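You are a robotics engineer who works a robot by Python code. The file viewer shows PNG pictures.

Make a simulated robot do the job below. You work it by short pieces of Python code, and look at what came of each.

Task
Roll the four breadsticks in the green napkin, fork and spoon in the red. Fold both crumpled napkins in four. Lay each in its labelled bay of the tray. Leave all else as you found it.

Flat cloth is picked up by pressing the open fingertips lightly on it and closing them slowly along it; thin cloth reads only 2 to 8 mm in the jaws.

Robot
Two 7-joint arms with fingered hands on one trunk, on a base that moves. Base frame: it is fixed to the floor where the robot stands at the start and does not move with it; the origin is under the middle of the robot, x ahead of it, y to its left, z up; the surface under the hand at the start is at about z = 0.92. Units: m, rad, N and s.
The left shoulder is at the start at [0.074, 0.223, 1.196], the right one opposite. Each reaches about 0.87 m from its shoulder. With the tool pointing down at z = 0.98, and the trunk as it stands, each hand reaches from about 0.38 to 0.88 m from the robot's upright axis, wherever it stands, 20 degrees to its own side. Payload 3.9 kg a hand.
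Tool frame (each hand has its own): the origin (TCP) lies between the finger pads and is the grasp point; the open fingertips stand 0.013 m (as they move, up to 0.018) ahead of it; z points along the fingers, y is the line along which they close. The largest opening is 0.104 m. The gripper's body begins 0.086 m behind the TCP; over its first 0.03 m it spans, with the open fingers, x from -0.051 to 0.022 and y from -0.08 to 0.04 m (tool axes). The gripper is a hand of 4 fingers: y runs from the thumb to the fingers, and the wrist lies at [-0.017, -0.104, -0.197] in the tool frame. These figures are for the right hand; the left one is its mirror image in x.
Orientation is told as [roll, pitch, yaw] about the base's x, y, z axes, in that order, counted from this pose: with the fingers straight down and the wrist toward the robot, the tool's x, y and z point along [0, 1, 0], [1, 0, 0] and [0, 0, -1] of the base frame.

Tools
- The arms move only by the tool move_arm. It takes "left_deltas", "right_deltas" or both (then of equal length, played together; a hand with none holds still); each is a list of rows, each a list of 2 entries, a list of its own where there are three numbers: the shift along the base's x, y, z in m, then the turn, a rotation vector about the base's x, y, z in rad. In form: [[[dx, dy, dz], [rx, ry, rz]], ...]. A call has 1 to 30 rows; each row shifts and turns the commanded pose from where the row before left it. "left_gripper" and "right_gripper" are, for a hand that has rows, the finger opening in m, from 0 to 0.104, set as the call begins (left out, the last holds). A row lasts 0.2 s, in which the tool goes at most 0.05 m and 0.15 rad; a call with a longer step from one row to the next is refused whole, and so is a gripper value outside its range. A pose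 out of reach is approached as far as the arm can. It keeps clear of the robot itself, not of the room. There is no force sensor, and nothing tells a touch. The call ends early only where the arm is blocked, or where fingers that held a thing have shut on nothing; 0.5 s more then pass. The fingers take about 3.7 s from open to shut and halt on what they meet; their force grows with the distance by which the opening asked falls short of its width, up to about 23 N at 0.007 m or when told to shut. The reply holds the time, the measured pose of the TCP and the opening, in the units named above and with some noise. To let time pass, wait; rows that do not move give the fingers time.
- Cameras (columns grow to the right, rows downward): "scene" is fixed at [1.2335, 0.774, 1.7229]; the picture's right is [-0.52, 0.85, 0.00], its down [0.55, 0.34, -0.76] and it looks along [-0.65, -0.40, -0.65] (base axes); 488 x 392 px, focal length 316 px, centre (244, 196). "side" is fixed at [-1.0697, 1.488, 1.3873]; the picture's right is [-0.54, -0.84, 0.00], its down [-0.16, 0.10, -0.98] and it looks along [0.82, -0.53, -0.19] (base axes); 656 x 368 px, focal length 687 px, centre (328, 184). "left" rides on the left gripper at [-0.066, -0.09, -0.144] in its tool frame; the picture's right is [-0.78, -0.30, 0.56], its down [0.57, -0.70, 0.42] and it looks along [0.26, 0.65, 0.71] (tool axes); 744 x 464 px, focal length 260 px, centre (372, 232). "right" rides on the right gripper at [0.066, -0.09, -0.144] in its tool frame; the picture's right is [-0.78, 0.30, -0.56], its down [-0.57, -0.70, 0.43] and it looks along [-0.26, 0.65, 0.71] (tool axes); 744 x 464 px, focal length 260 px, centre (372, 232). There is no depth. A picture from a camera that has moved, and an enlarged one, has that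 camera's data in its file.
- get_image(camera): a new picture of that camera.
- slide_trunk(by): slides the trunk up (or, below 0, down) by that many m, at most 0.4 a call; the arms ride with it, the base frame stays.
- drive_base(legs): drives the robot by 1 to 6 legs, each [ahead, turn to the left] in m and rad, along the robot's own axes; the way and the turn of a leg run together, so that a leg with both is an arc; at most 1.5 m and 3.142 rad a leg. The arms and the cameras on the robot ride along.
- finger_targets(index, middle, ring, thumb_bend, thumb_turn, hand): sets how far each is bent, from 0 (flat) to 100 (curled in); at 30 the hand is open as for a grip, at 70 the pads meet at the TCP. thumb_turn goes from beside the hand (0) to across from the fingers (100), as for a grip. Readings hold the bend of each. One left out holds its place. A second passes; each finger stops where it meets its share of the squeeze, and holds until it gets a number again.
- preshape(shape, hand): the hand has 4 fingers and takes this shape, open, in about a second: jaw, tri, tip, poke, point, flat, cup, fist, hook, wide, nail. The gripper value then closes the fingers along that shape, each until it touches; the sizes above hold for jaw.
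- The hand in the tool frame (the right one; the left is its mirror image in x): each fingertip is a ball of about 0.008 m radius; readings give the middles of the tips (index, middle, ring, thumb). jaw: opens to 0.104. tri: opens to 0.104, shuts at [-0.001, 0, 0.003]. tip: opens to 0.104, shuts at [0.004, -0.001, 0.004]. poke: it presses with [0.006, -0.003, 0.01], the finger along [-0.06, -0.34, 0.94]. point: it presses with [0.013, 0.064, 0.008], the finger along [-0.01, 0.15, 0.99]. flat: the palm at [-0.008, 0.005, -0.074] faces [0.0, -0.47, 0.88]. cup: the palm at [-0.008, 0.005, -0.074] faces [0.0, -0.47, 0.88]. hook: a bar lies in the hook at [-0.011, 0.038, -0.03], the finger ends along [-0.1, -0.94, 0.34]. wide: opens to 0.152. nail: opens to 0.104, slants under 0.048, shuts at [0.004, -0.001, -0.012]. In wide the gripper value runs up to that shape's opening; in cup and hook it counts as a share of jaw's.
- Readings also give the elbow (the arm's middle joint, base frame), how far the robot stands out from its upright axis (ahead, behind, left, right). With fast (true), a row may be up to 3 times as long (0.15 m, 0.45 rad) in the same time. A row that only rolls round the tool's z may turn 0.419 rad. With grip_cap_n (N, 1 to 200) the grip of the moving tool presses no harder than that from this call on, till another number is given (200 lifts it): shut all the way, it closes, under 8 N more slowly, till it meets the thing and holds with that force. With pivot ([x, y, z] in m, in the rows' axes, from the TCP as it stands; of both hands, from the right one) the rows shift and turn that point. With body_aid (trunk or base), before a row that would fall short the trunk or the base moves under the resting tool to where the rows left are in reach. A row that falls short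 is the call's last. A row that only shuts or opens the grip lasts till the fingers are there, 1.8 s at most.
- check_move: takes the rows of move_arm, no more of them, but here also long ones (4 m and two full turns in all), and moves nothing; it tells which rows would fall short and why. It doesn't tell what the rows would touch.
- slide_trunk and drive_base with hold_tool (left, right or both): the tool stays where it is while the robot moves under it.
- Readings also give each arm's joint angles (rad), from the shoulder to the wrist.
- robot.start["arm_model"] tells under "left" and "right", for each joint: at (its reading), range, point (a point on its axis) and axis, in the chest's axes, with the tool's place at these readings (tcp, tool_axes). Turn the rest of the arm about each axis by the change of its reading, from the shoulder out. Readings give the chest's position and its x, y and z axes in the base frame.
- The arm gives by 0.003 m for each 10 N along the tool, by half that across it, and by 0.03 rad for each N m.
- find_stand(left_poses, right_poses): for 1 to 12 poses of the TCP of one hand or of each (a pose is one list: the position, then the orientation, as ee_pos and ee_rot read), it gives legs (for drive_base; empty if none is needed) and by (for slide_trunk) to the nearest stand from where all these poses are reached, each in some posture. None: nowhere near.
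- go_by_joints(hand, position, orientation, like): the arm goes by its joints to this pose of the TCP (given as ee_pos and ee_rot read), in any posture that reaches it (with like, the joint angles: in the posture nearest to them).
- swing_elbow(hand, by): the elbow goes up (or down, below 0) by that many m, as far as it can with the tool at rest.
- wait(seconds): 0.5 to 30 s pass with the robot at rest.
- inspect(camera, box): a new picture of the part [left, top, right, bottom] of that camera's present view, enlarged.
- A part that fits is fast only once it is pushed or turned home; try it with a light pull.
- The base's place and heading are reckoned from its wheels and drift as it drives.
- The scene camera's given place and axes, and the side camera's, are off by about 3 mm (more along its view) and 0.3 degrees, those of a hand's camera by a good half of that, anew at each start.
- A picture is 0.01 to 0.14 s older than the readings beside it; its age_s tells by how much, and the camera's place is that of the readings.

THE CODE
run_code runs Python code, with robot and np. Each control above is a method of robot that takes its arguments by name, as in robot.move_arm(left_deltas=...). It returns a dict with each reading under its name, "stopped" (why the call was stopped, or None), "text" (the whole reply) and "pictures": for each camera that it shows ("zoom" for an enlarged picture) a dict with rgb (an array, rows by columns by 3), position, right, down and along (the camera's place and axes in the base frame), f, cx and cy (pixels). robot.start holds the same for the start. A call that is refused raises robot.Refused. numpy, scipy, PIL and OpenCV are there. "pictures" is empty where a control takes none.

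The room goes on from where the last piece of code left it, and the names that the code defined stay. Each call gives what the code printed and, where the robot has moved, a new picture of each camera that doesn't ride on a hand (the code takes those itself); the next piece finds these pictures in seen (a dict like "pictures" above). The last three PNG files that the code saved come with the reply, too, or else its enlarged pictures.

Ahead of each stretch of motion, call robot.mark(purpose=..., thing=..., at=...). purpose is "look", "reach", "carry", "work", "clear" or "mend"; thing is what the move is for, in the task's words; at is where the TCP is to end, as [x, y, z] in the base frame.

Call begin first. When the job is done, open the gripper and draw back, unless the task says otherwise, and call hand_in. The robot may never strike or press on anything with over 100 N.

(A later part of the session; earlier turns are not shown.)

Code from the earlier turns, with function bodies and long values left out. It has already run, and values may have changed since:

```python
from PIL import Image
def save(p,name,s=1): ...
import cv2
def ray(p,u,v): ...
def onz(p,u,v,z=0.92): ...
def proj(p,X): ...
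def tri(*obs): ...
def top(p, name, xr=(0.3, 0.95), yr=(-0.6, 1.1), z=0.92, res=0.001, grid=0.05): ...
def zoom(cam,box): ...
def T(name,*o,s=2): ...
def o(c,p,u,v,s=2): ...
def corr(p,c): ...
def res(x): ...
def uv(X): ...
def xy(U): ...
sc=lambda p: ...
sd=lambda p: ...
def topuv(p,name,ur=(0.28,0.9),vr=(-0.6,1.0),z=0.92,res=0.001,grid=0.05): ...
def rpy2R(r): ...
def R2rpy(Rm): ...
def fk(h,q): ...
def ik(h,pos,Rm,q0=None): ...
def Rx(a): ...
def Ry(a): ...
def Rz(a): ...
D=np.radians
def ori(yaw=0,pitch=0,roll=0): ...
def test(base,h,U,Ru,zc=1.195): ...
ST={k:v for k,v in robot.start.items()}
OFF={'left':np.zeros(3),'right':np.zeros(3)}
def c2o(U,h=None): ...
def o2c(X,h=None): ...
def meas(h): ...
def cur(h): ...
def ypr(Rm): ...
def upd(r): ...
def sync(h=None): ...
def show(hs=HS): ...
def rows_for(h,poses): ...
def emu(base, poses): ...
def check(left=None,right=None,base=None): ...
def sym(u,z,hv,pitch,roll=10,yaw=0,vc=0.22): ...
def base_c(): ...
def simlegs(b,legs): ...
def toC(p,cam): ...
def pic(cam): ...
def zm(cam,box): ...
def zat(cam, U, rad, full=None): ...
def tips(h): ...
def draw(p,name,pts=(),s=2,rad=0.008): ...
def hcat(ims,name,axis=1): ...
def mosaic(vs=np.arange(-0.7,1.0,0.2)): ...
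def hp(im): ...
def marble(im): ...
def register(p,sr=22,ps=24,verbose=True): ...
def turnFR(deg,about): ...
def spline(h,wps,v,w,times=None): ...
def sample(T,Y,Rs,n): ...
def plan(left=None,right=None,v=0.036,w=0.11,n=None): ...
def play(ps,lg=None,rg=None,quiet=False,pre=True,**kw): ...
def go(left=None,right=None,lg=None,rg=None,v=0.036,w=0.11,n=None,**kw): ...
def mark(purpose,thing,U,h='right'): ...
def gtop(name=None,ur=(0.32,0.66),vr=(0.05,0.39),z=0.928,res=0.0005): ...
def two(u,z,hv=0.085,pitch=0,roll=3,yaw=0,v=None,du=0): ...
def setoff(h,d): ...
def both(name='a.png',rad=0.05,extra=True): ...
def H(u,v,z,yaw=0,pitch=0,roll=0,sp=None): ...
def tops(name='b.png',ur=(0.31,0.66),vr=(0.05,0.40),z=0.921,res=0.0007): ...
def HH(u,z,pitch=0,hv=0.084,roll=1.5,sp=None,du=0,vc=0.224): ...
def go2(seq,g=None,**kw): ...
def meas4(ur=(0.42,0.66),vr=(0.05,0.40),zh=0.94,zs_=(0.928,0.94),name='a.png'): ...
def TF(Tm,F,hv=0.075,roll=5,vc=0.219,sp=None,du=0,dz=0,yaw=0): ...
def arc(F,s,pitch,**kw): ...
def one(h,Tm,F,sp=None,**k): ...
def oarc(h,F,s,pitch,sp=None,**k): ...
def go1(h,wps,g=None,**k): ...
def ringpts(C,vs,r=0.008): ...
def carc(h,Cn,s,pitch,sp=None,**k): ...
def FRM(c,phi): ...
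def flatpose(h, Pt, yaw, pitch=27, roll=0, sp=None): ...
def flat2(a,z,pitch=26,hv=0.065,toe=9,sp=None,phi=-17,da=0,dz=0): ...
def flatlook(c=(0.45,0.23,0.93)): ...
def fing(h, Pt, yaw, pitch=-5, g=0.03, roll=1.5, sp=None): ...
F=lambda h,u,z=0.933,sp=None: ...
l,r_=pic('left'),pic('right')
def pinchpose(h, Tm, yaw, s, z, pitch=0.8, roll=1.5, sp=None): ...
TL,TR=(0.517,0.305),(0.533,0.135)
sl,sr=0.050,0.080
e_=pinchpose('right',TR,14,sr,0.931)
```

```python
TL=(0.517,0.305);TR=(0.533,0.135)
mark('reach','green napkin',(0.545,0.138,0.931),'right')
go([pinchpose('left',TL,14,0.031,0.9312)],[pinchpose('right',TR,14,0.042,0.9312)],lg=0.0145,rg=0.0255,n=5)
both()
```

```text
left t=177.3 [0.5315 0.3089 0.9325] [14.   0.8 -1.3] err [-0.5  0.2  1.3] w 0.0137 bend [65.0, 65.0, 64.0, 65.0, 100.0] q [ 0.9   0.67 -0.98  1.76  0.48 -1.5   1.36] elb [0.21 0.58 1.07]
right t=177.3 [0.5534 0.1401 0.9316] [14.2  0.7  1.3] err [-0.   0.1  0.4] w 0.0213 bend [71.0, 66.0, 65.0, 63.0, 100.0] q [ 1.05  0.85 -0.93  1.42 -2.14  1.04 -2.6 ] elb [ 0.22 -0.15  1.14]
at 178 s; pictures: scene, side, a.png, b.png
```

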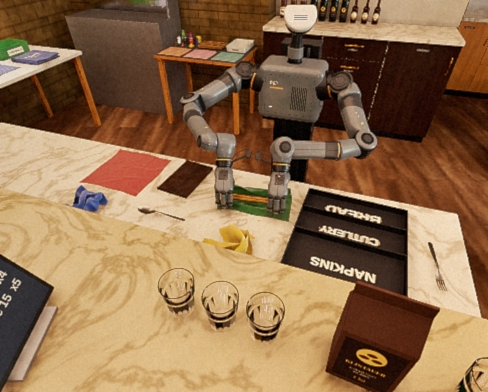

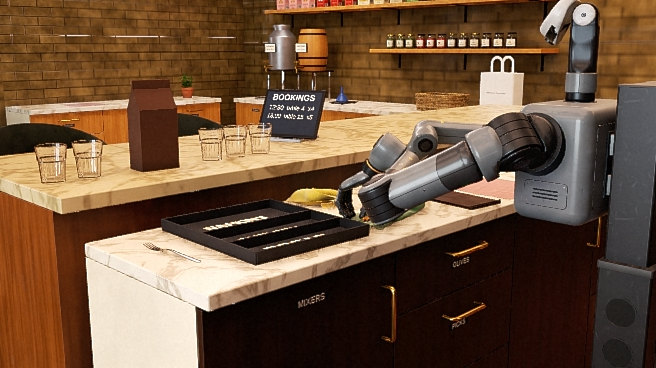

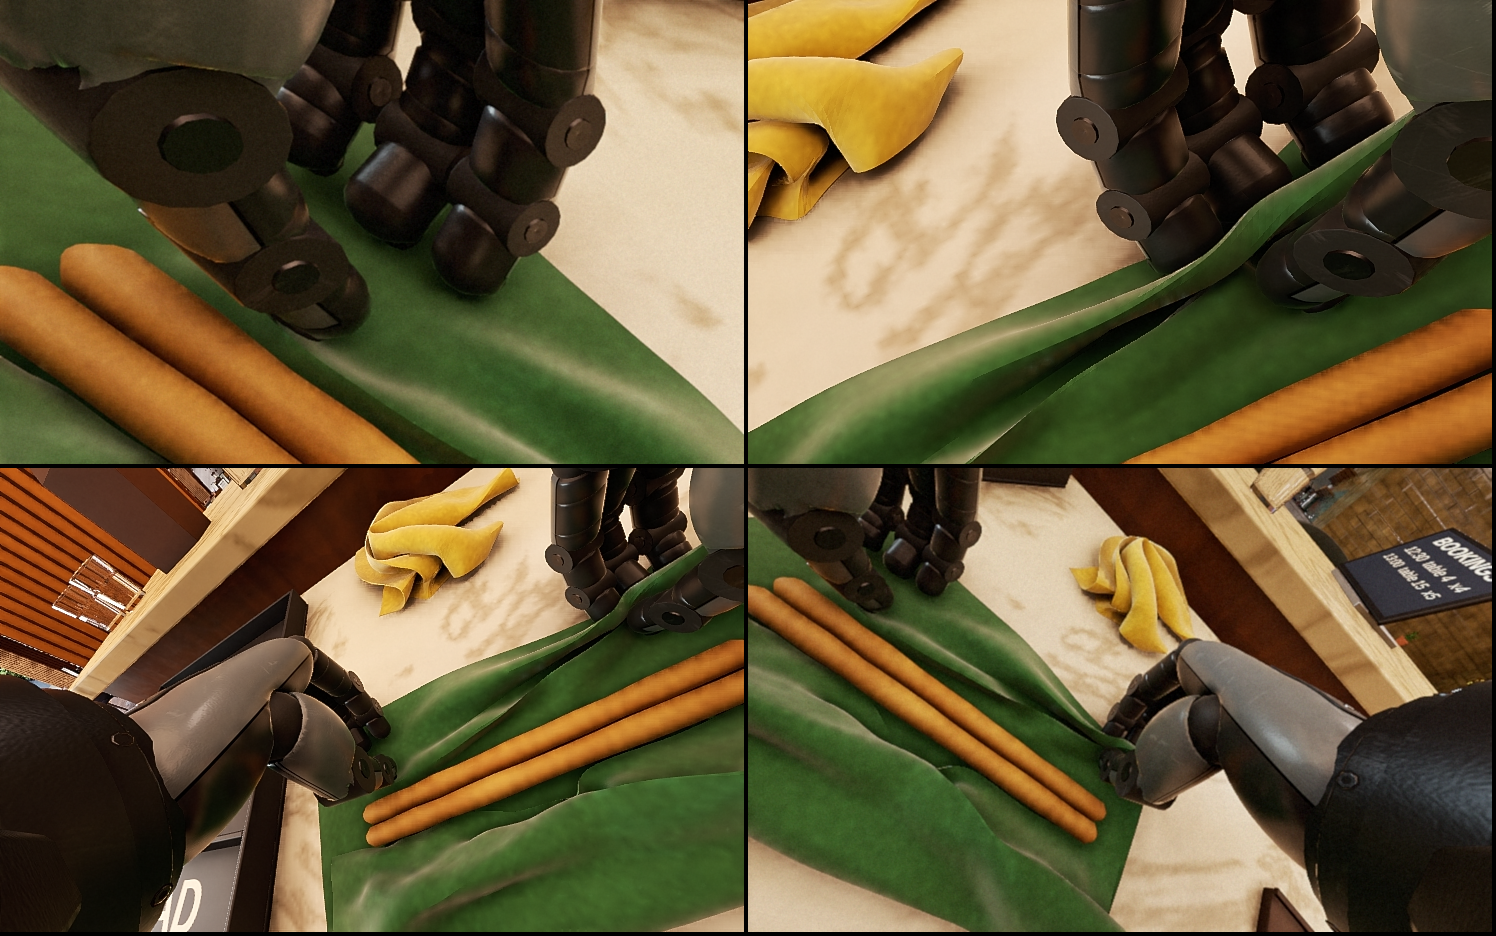

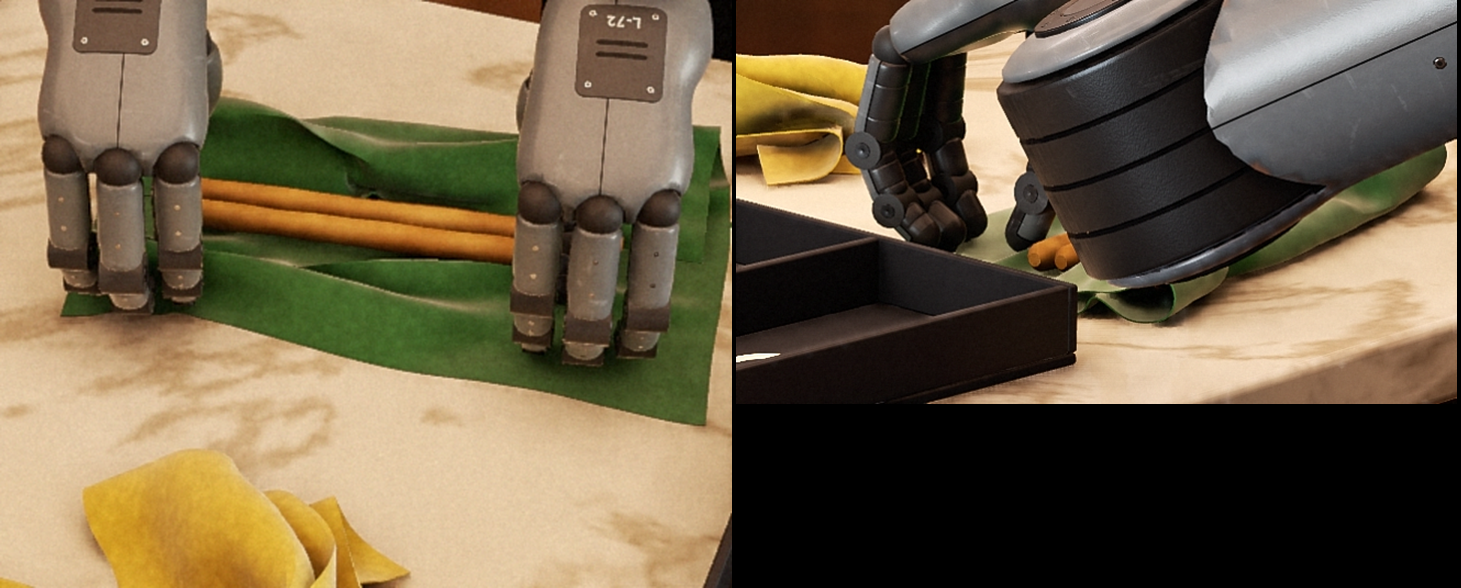

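```python
print(np.round(tips('left'),4)); print(np.round(tips('right'),4))
print(ST['left_fingertips'])
l,r_=pic('left'),pic('right')
hcat([draw(zat('right',meas('left')[0],0.03,r_),None,tips('left'),1),draw(zat('left',meas('left')[0],0.035,l),None,tips('left'),1)],'a.png')
meas4(ur=(0.40,0.64),vr=(0.07,0.41),zh=0.922,zs_=(0.922,0.93),name='b.png')
```

```text
[[0.5484 0.3053 0.9288]
 [0.5436 0.3237 0.9287]
 [0.5379 0.3426 0.9321]
 [0.518  0.3052 0.9286]]
[[0.561  0.1493 0.9303]
 [0.5702 0.1325 0.9295]
 [0.5753 0.1137 0.9318]
 [0.5456 0.1396 0.9314]]
[[-0.0075, 0.0155, 0.0041], [0.0115, 0.0153, 0.0038], [0.0311, 0.0143, -0.0001], [-0.0002, -0.0141, 0.0037]]
at 178 s; pictures: a.png, b.png
```

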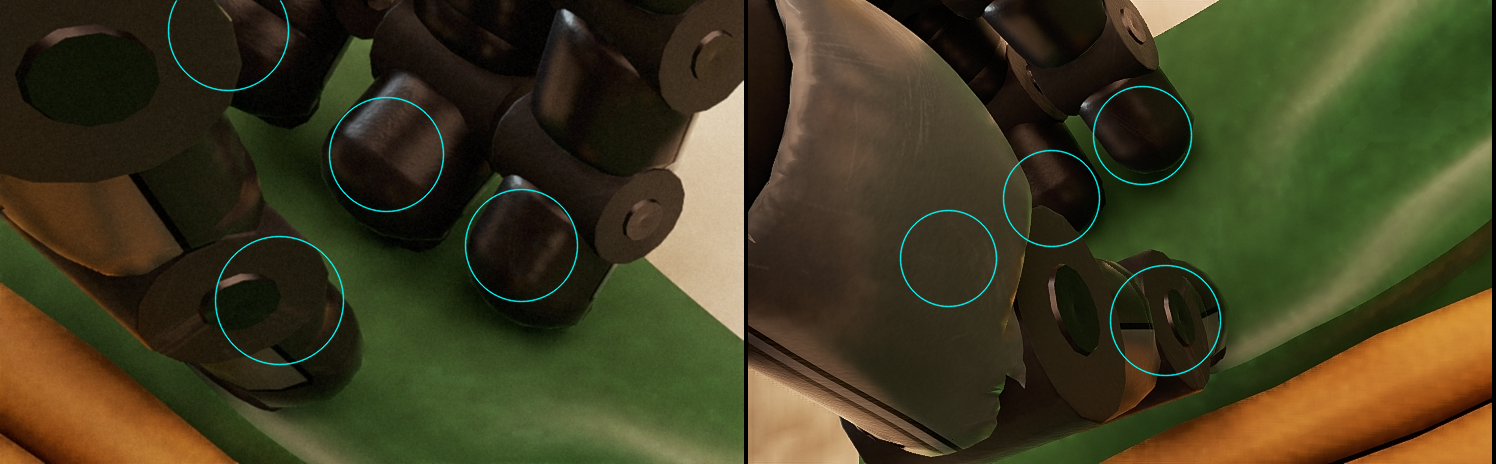

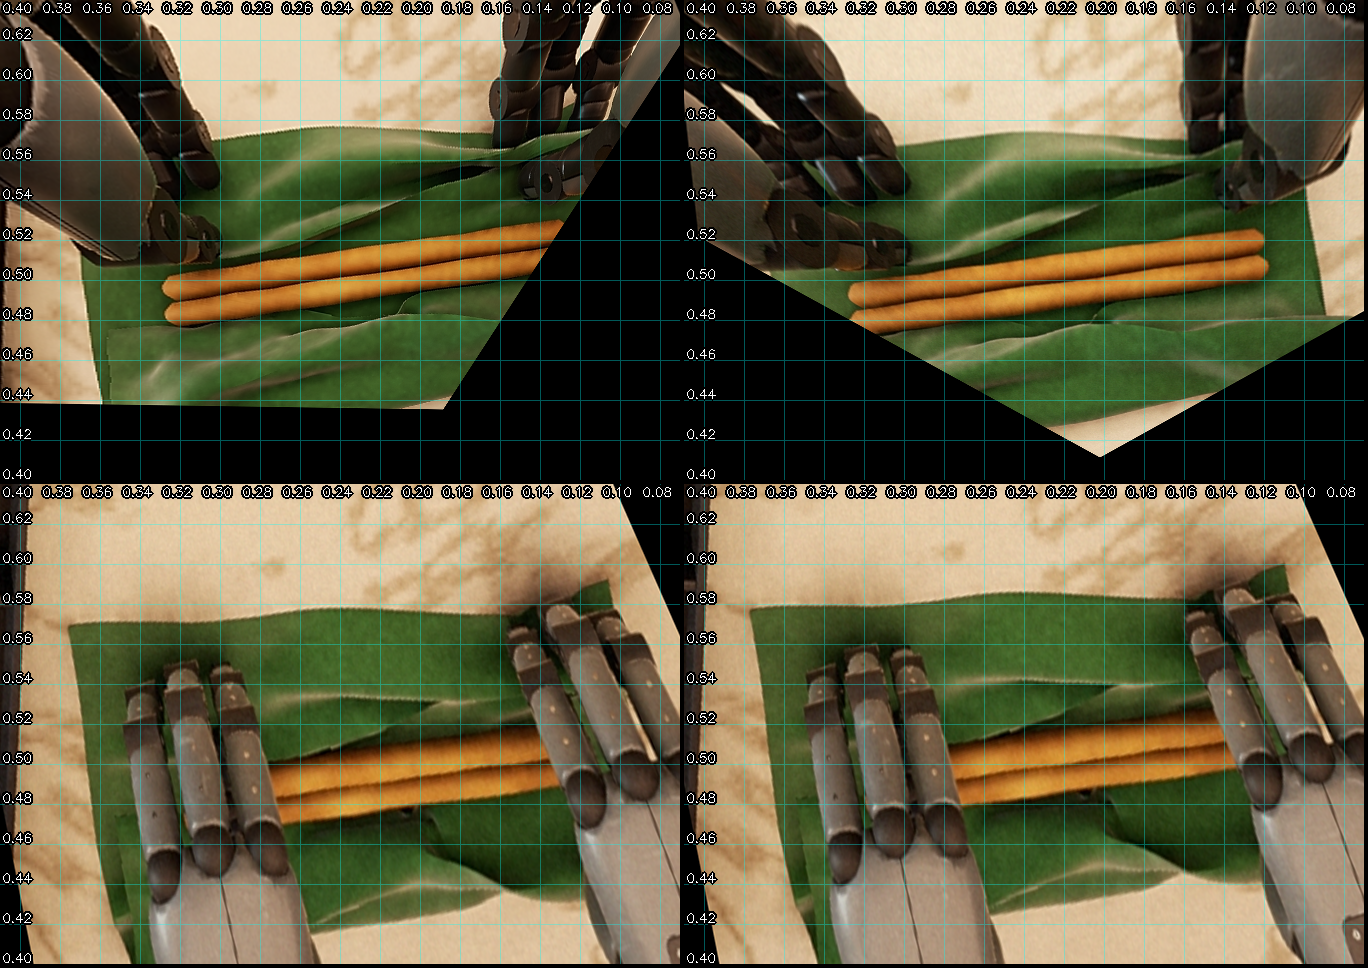

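```python
TL=(0.513,0.326)
mark('mend','green napkin',(0.54,0.328,0.930),'left')
Rc=cur('right')
go([pinchpose('left',(0.517,0.308),12,0.036,0.9375,1.5),pinchpose('left',TL,5,0.054,0.9375,2.0),pinchpose('left',TL,5,0.0545,0.9297,2.0,sp=0.25)],[Rc,Rc,Rc],lg=0.038,rg=0.0,n=7,grip_cap_n=20)
print(np.round(tips('left'),4))
both()
```

```text
left t=179.9 [0.5387 0.3289 0.9336] [ 5.1  2.1 -1.4] err [-1.5  0.6  3.9] w 0.0382 bend [55.0, 56.0, 56.0, 55.0, 100.0] q [ 0.86  0.76 -0.95  1.79  0.52 -1.35  1.2 ] elb [0.2  0.6  1.08]
right t=179.9 [0.5525 0.1405 0.9332] [14.2  0.8  1.4] err [-0.8  0.4  2. ] w 0.0023 bend [70.0, 71.0, 71.0, 69.0, 100.0] q [ 1.05  0.85 -0.93  1.43 -2.13  1.04 -2.6 ] elb [ 0.22 -0.15  1.14]
[[0.5659 0.3221 0.931 ]
 [0.5639 0.3421 0.9301]
 [0.5622 0.3627 0.9338]
 [0.5124 0.3257 0.9303]]
at 180 s; pictures: scene, side, a.png, b.png
```

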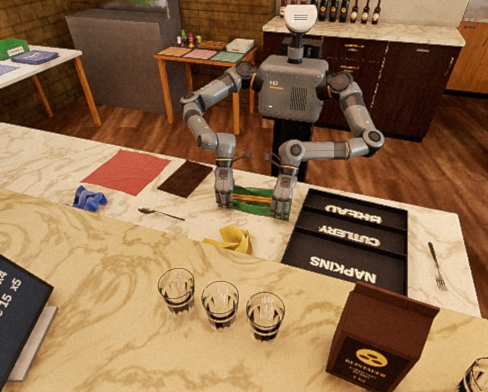

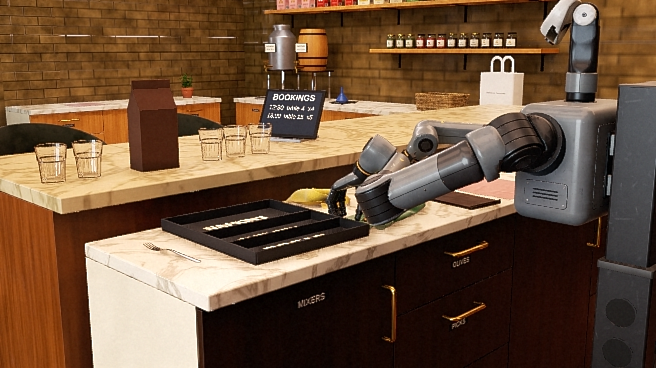

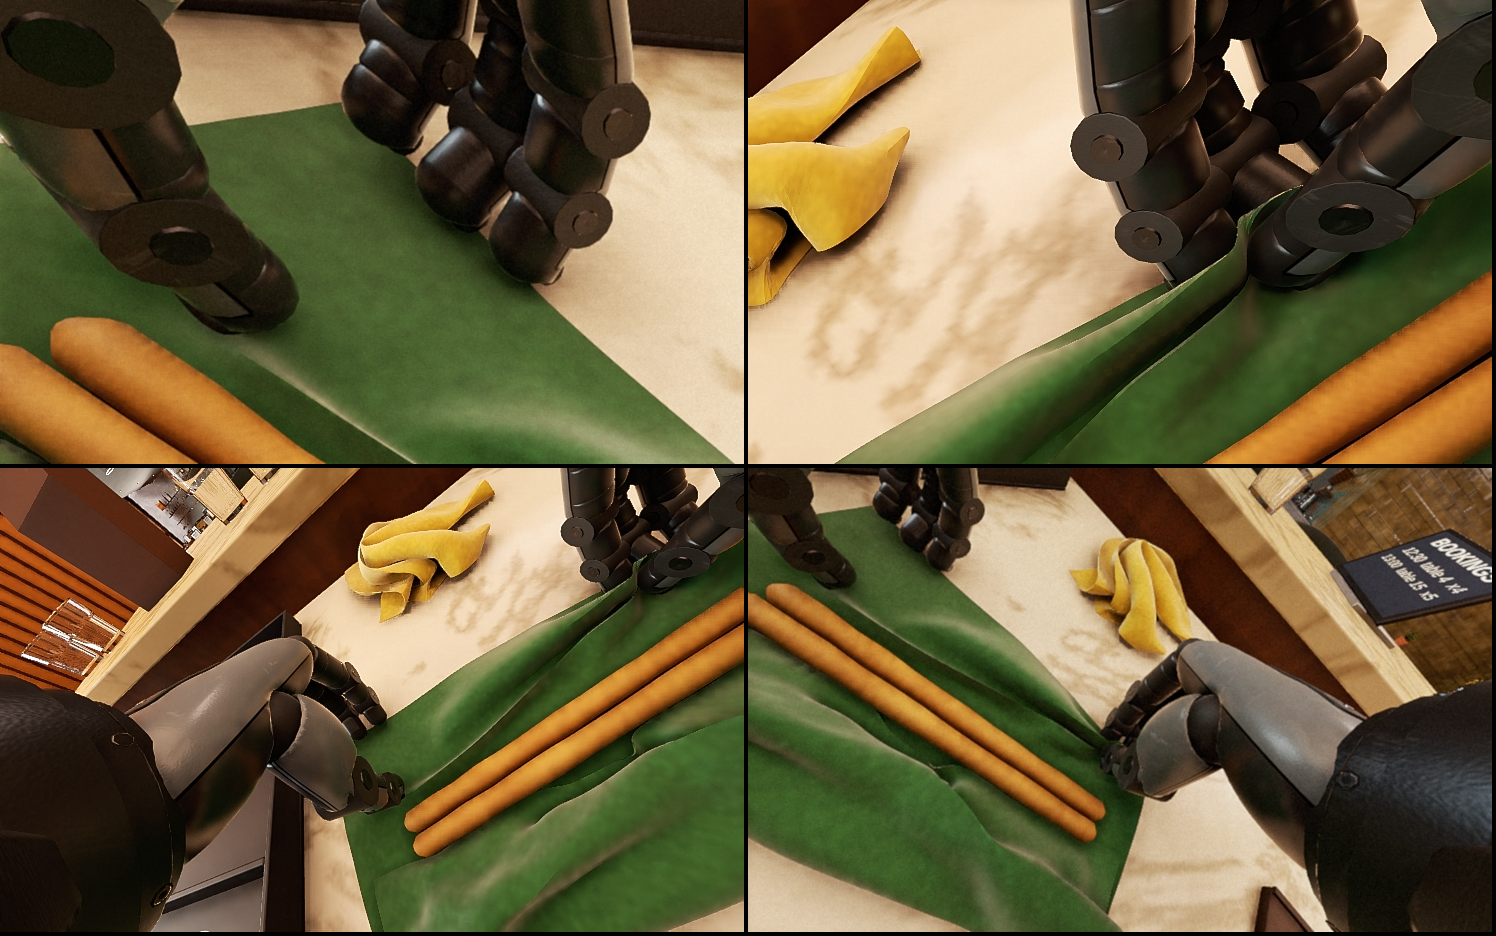

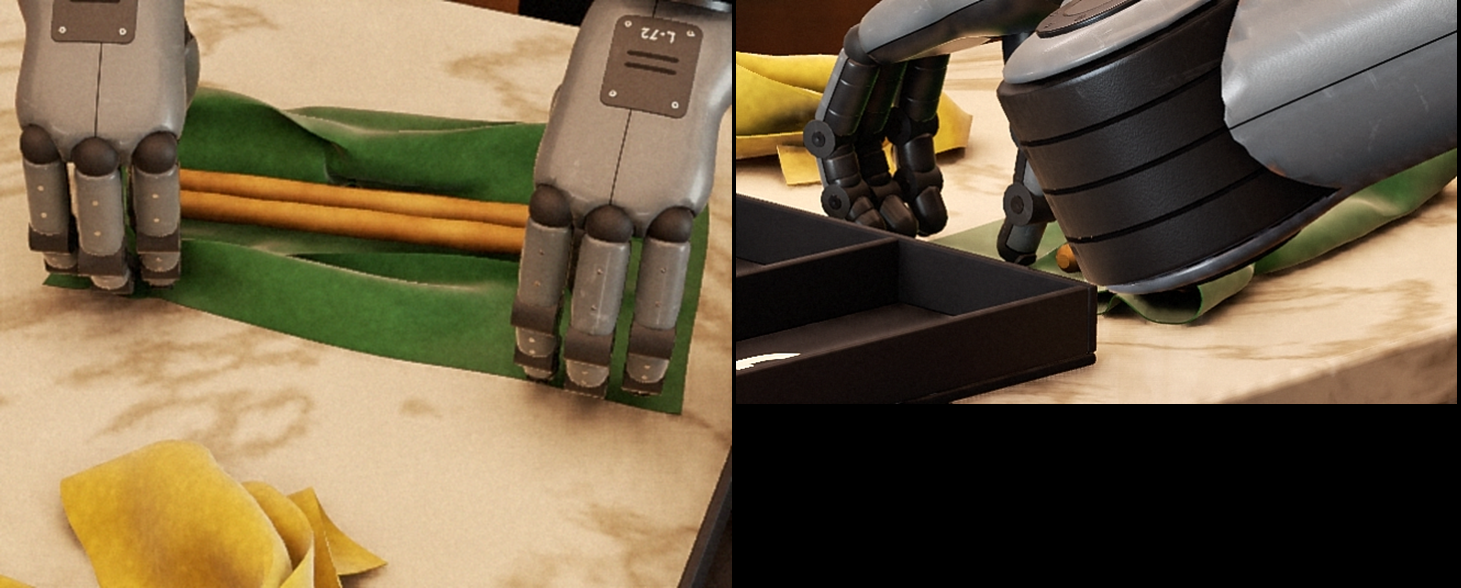

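```python
go([pinchpose('left',TL,5,0.032,0.9302,2.0)],None,lg=0.0155,n=4)
print(np.round(tips('left'),4))
both(extra=False)
```

```text
left t=181.2 [0.5281 0.3276 0.9318] [ 5.1  2.2 -1.4] err [-0.8  0.2  1.6] w 0.0156 bend [65.0, 65.0, 65.0, 65.0, 100.0] q [ 0.84  0.77 -0.95  1.83  0.5  -1.37  1.22] elb [0.19 0.61 1.07]
[[0.5448 0.3211 0.9289]
 [0.5419 0.3397 0.9296]
 [0.5401 0.3597 0.9318]
 [0.5171 0.3265 0.9297]]
at 181 s; pictures: scene, side, a.png
```

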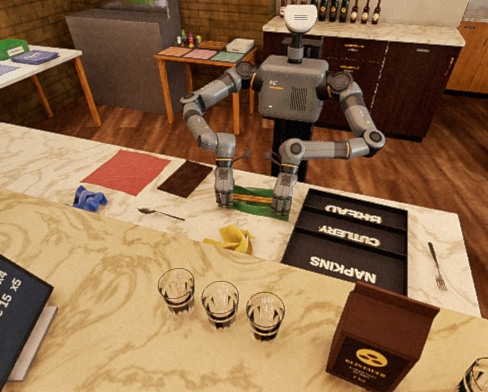

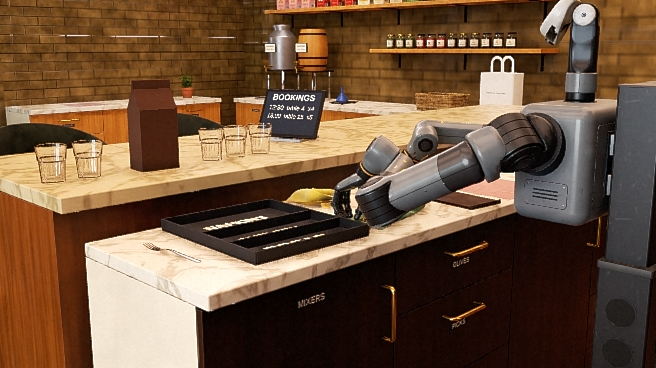

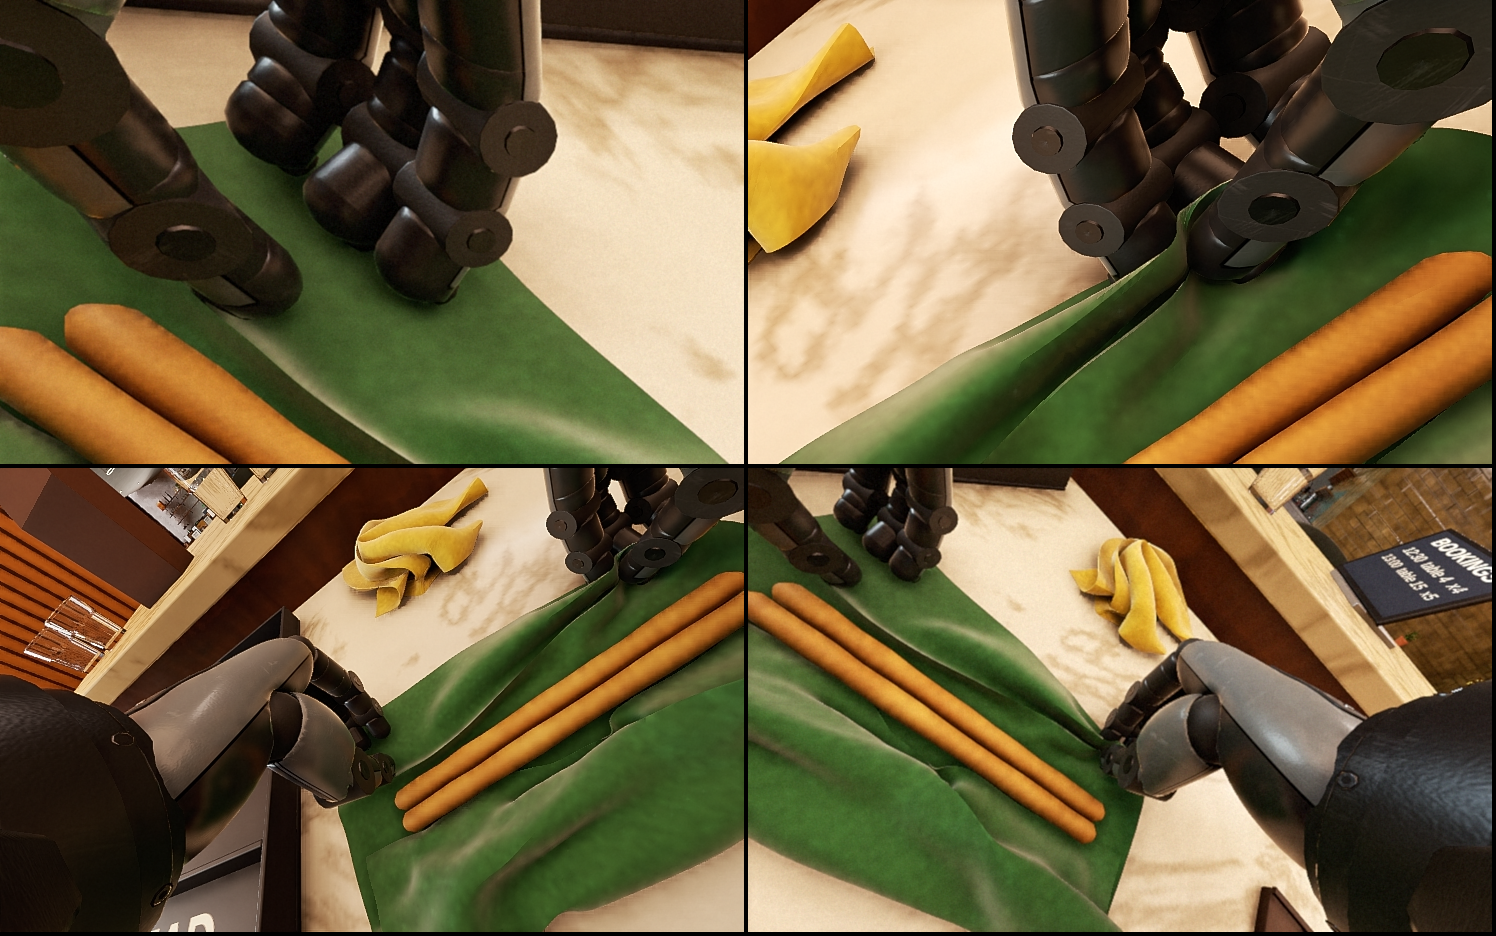

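```python
r=robot.get_image(camera='left'); print(r.keys())
r2=robot.check_move(left_deltas=[[[0,0,0],[0,0,0]]]); print(r2.keys())
l,r_=pic('left'),pic('right')
T=tips('left')
hcat([hcat([draw(zat('right',T[0]-[0,0,0.006],0.012,r_),None,[],1),draw(zat('right',T[3]-[0,0,0.006],0.012,r_),None,[],1)],None),hcat([draw(zat('left',T[0]-[0.01,0,0.006],0.02,l),None,[],1),draw(zat('side',T[0]-[0.015,0,0.006],0.02),None,[],1.13)],None)],'a.png',0)
```

```text
dict_keys(['stopped', 'text', 'taken', 'pictures'])
dict_keys(['stopped', 'text', 'every row is in reach', 'left fingertips at the last pose, as now bent (base frame)', 'pictures'])
at 181 s; pictures: scene, side, a.png
```

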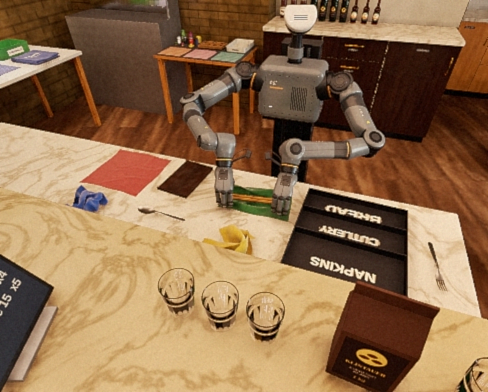

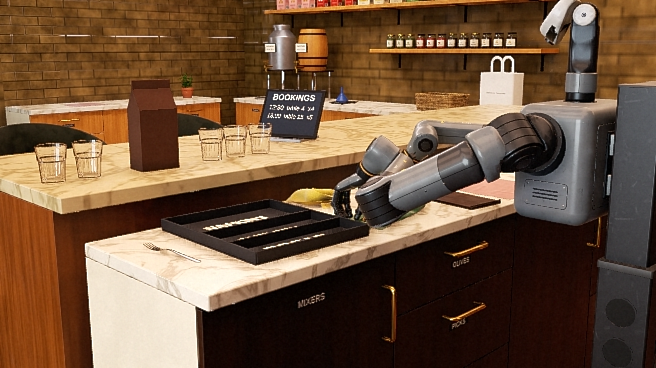

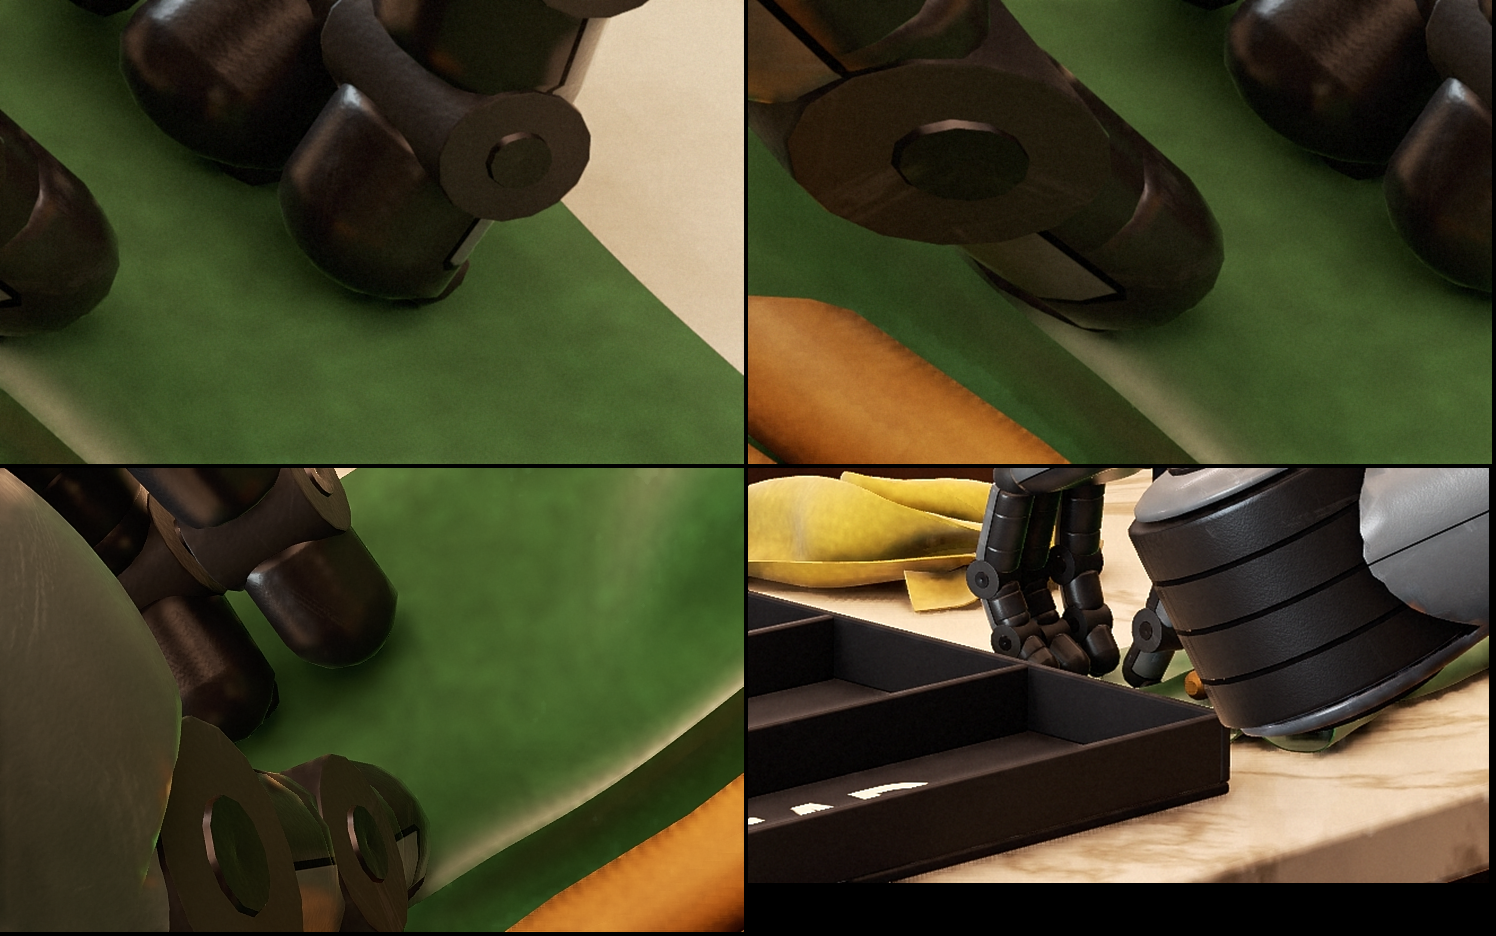

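```python
zs=zat('scene',(0.52,0.35,0.925),0.05)
zr=zat('right',(0.51,0.345,0.925),0.035,r_)
zl=zat('left',(0.50,0.35,0.925),0.04,l)
hcat([hcat([draw(zs,None,[],1.2),draw(zr,None,[],1)],None),hcat([draw(zl,None,[],1),top(zr,None,(0.46,0.58),(0.28,0.42),0.923,0.00026,0.02)],None)],'a.png',0)
print(r2['text'])
```

```text
every row is in reach
left fingertips at the last pose, as now bent (base frame): [[0.463, 0.437, 0.929], [0.457, 0.455, 0.929], [0.452, 0.475, 0.932], [0.433, 0.436, 0.93]]
at 181 s; pictures: a.png
```

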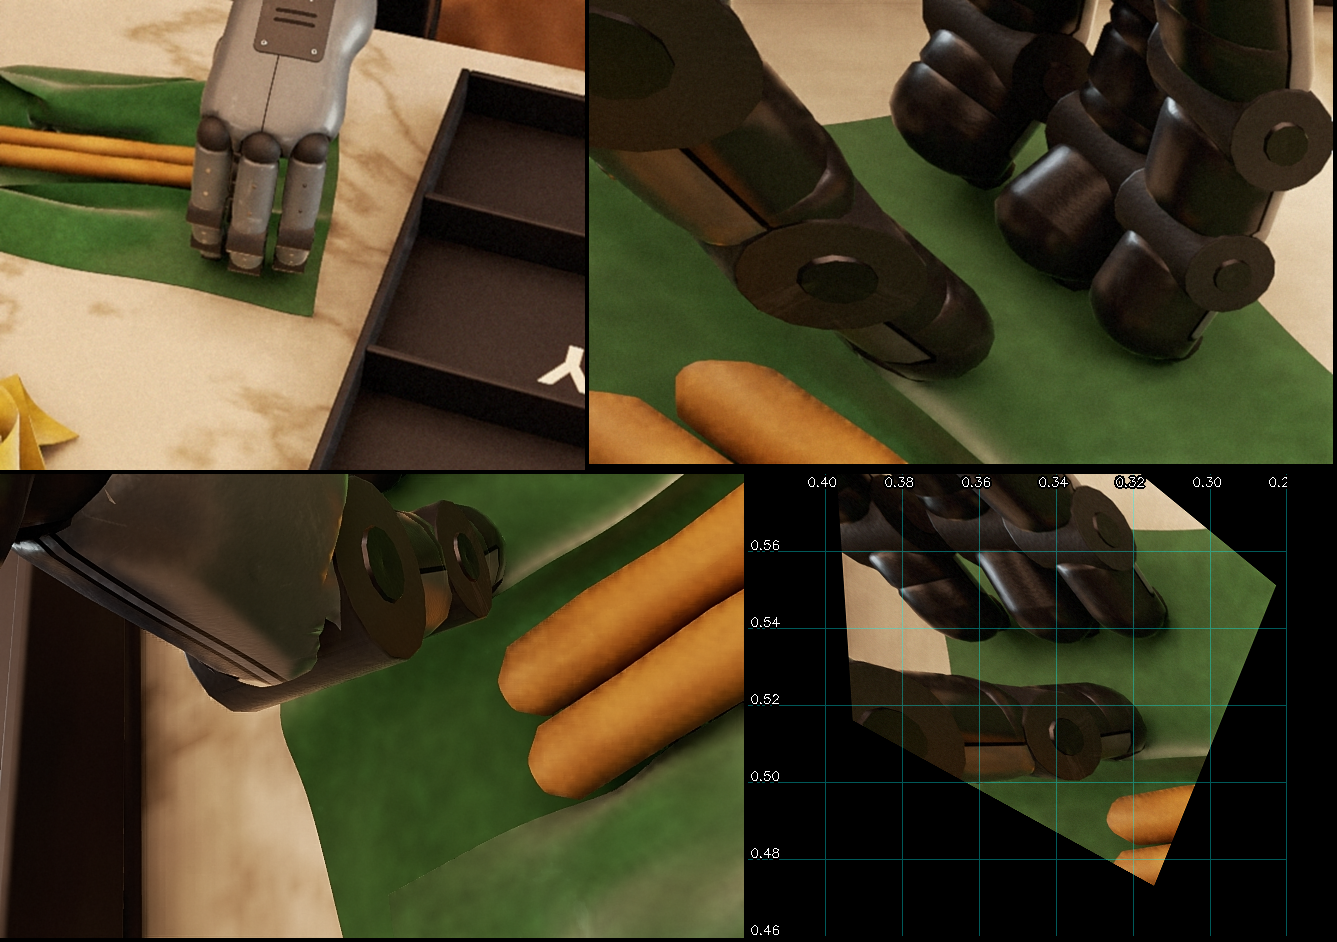

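```python
TL=(0.495,0.343)
mark('mend','green napkin',(0.527,0.344,0.931),'left')
go([pinchpose('left',(0.514,0.332),4,0.040,0.941,1.5),pinchpose('left',TL,2,0.063,0.940,0.8),pinchpose('left',TL,2,0.064,0.9305,0.8,sp=0.25)],None,lg=0.0475,n=7)
print(np.round(tips('left'),4))
l,r_=pic('left'),pic('right')
i1=draw(zat('right',meas('left')[0],0.045,r_),None,[],1)
go([pinchpose('left',(0.506,0.3435),2,0.038,0.9303,0.6)],None,lg=0.0215,n=4)
print(np.round(tips('left'),4))
l,r_=pic('left'),pic('right')
hcat([hcat([i1,draw(zat('right',meas('left')[0],0.045,r_),None,[],1)],None),hcat([draw(l,None,[],1),draw(r_,None,[],1)],None)],'a.png',0)
```

```text
left t=183.2 [0.5254 0.3443 0.9327] [ 2.1  0.7 -1.8] err [-1.6  0.2  2.2] w 0.0477 bend [52.0, 52.0, 52.0, 51.0, 100.0] q [ 0.83  0.83 -0.93  1.86  0.58 -1.32  1.14] elb [0.18 0.62 1.08]
[[0.5571 0.3351 0.9294]
 [0.5559 0.3564 0.9291]
 [0.5562 0.3776 0.9322]
 [0.4927 0.3429 0.9289]]
left t=185.1 [0.5244 0.3442 0.9323] [ 2.1  0.8 -1.8] err [-0.6  0.1  2. ] w 0.0127 bend [68.0, 67.0, 70.0, 65.0, 100.0] q [ 0.82  0.83 -0.93  1.86  0.57 -1.32  1.15] elb [0.18 0.62 1.08]
[[0.5355 0.3365 0.9287]
 [0.5372 0.3556 0.9294]
 [0.5311 0.3748 0.9314]
 [0.5117 0.3437 0.93  ]]
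at 185 s; pictures: scene, side, a.png
```

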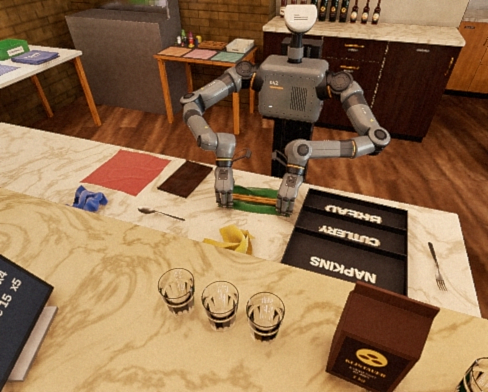

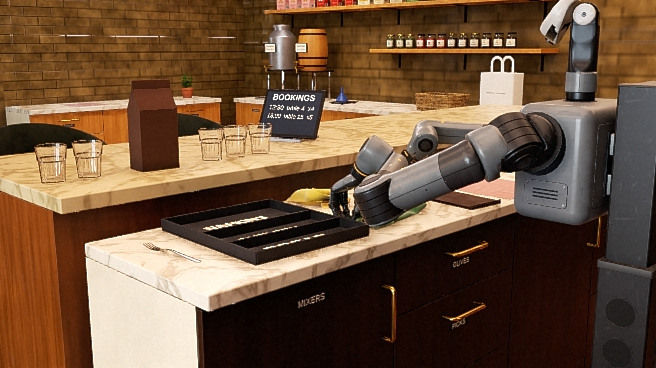

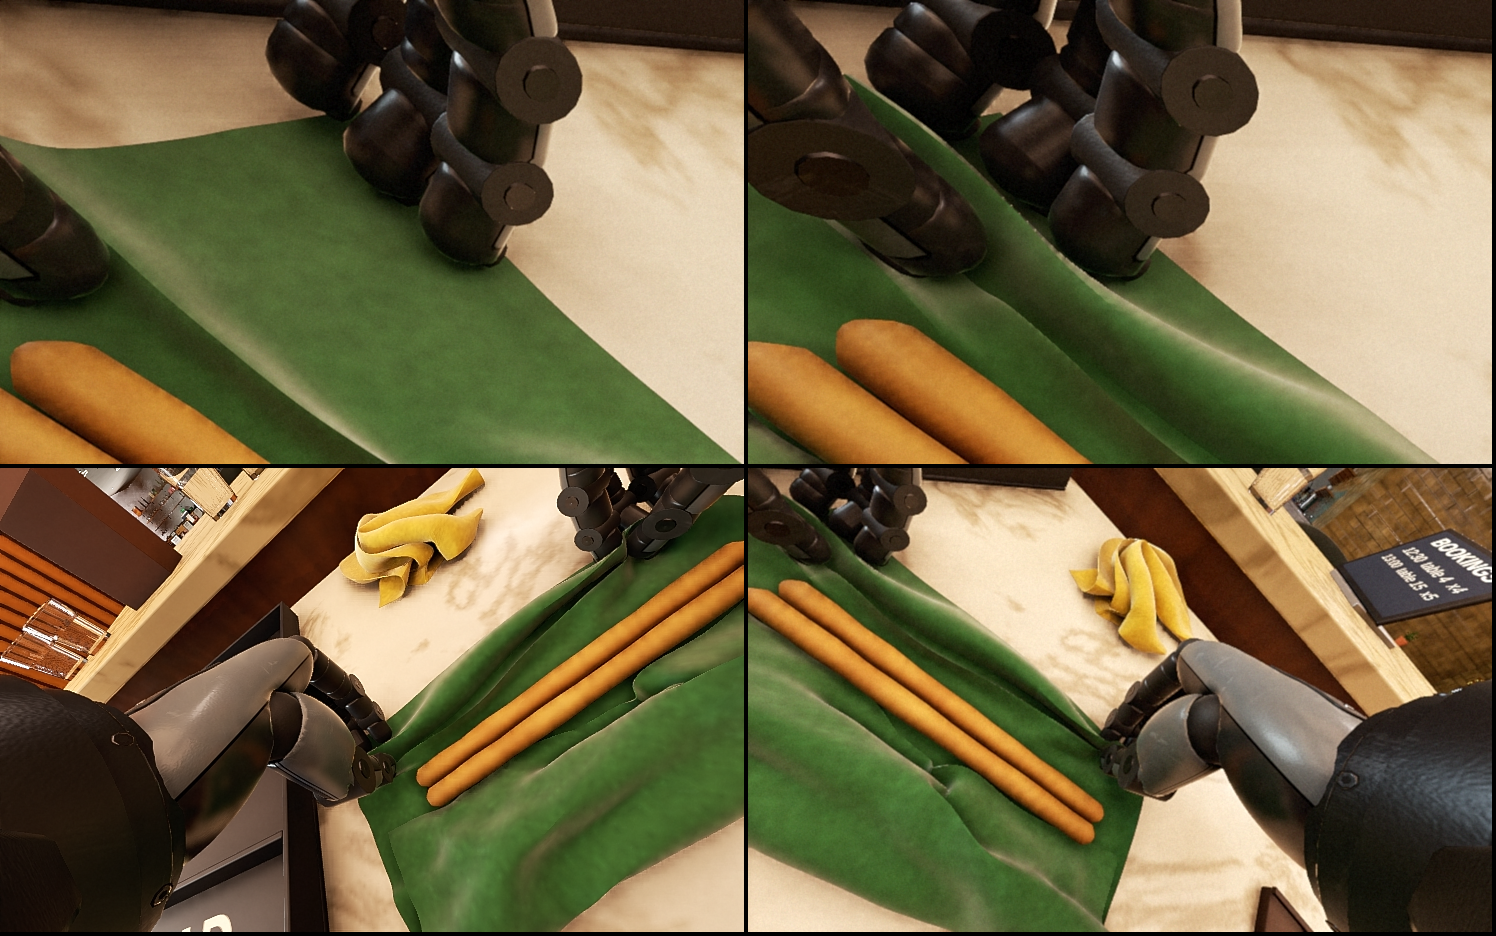

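```python
from scipy import ndimage as ndi
def sweep(ps,ur,vr,zr=(0.919,0.965),dz=0.0007,res=0.0005,win=5,sig=(0.8,5)):
    zs=np.arange(zr[0],zr[1],dz); S=[]
    gs=[]
    for p in ps:
        g=np.log(np.asarray(p['rgb']).astype(np.float32).sum(2)+30)
        q=dict(p); q['g']=g; gs.append(q)
    xs=np.arange(ur[1],ur[0],-res); ys=np.arange(vr[1],vr[0],-res); Y,X=np.meshgrid(ys,xs)
    for z in zs:
        W=np.stack([X,Y,np.full_like(X,z)],-1); A=[];ok=np.ones(X.shape,bool)
        for q in gs:
            uv=proj(q,W).astype(np.float32); Hh,Ww=q['g'].shape
            ok&=(uv[...,0]>1)&(uv[...,0]<Ww-1)&(uv[...,1]>1)&(uv[...,1]<Hh-1)
            a=cv2.remap(q['g'],uv[...,0]-0.5,uv[...,1]-0.5,cv2.INTER_LINEAR,borderMode=cv2.BORDER_REPLICATE)
            a=cv2.GaussianBlur(a,(0,0),sig[0])-cv2.GaussianBlur(a,(0,0),sig[1])
            a=a/np.sqrt(cv2.GaussianBlur(a*a,(0,0),win)+1e-5); A.append(a)
        c=cv2.GaussianBlur(A[0]*A[1],(0,0),win); c[~ok]=-1; S.append(c)
    S=np.array(S); return zs,S,xs,ys
def hmap(zs,S,xs,ys,name=None,th=0.3,zr=None):
    k=S.argmax(0); Z=zs[k]; c=S.max(0); zr=zr or (zs[0],zs[-1])
    im=cv2.applyColorMap(np.clip((Z-zr[0])/(zr[1]-zr[0])*255,0,255).astype(np.uint8),cv2.COLORMAP_TURBO)[...,::-1].copy(); im[c<th]=0
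    for x in np.arange(np.ceil(xs[-1]/0.02)*0.02,xs[0],0.02):
        r=int(np.abs(xs-x).argmin()); im[r,::3]=255; cv2.putText(im,'%.2f'%x,(2,r-2),0,0.42,(255,255,255),1)
    for y in np.arange(np.ceil(ys[-1]/0.02)*0.02,ys[0],0.02):
        j=int(np.abs(ys-y).argmin()); im[::3,j]=255; cv2.putText(im,'%.2f'%y,(j-16,12),0,0.42,(255,255,255),1)
    if name: Image.fromarray(im).save(name)
    return im,Z,c
l,r_=pic('left'),pic('right')
ur,vr=(0.39,0.59),(0.07,0.39)
zs,S,xs,ys=sweep([l,r_],ur,vr)
im,Z,c=hmap(zs,S,xs,ys)
hcat([hcat([im,top(zat('scene',(0.48,0.23,0.93),0.14),None,ur,vr,0.935,0.0005,0.02)],None),hcat([top(q,None,ur,vr,0.935,0.0005,0.02) for q in (l,r_)],None)],'a.png',0)
hcat([draw(zat('side',(0.46,0.33,0.935),0.05),None,[],1.1),draw(zat('scene',(0.46,0.23,0.93),0.10),None,[],1.5)],'b.png')
```

```text
at 185 s; pictures: a.png, b.png
```

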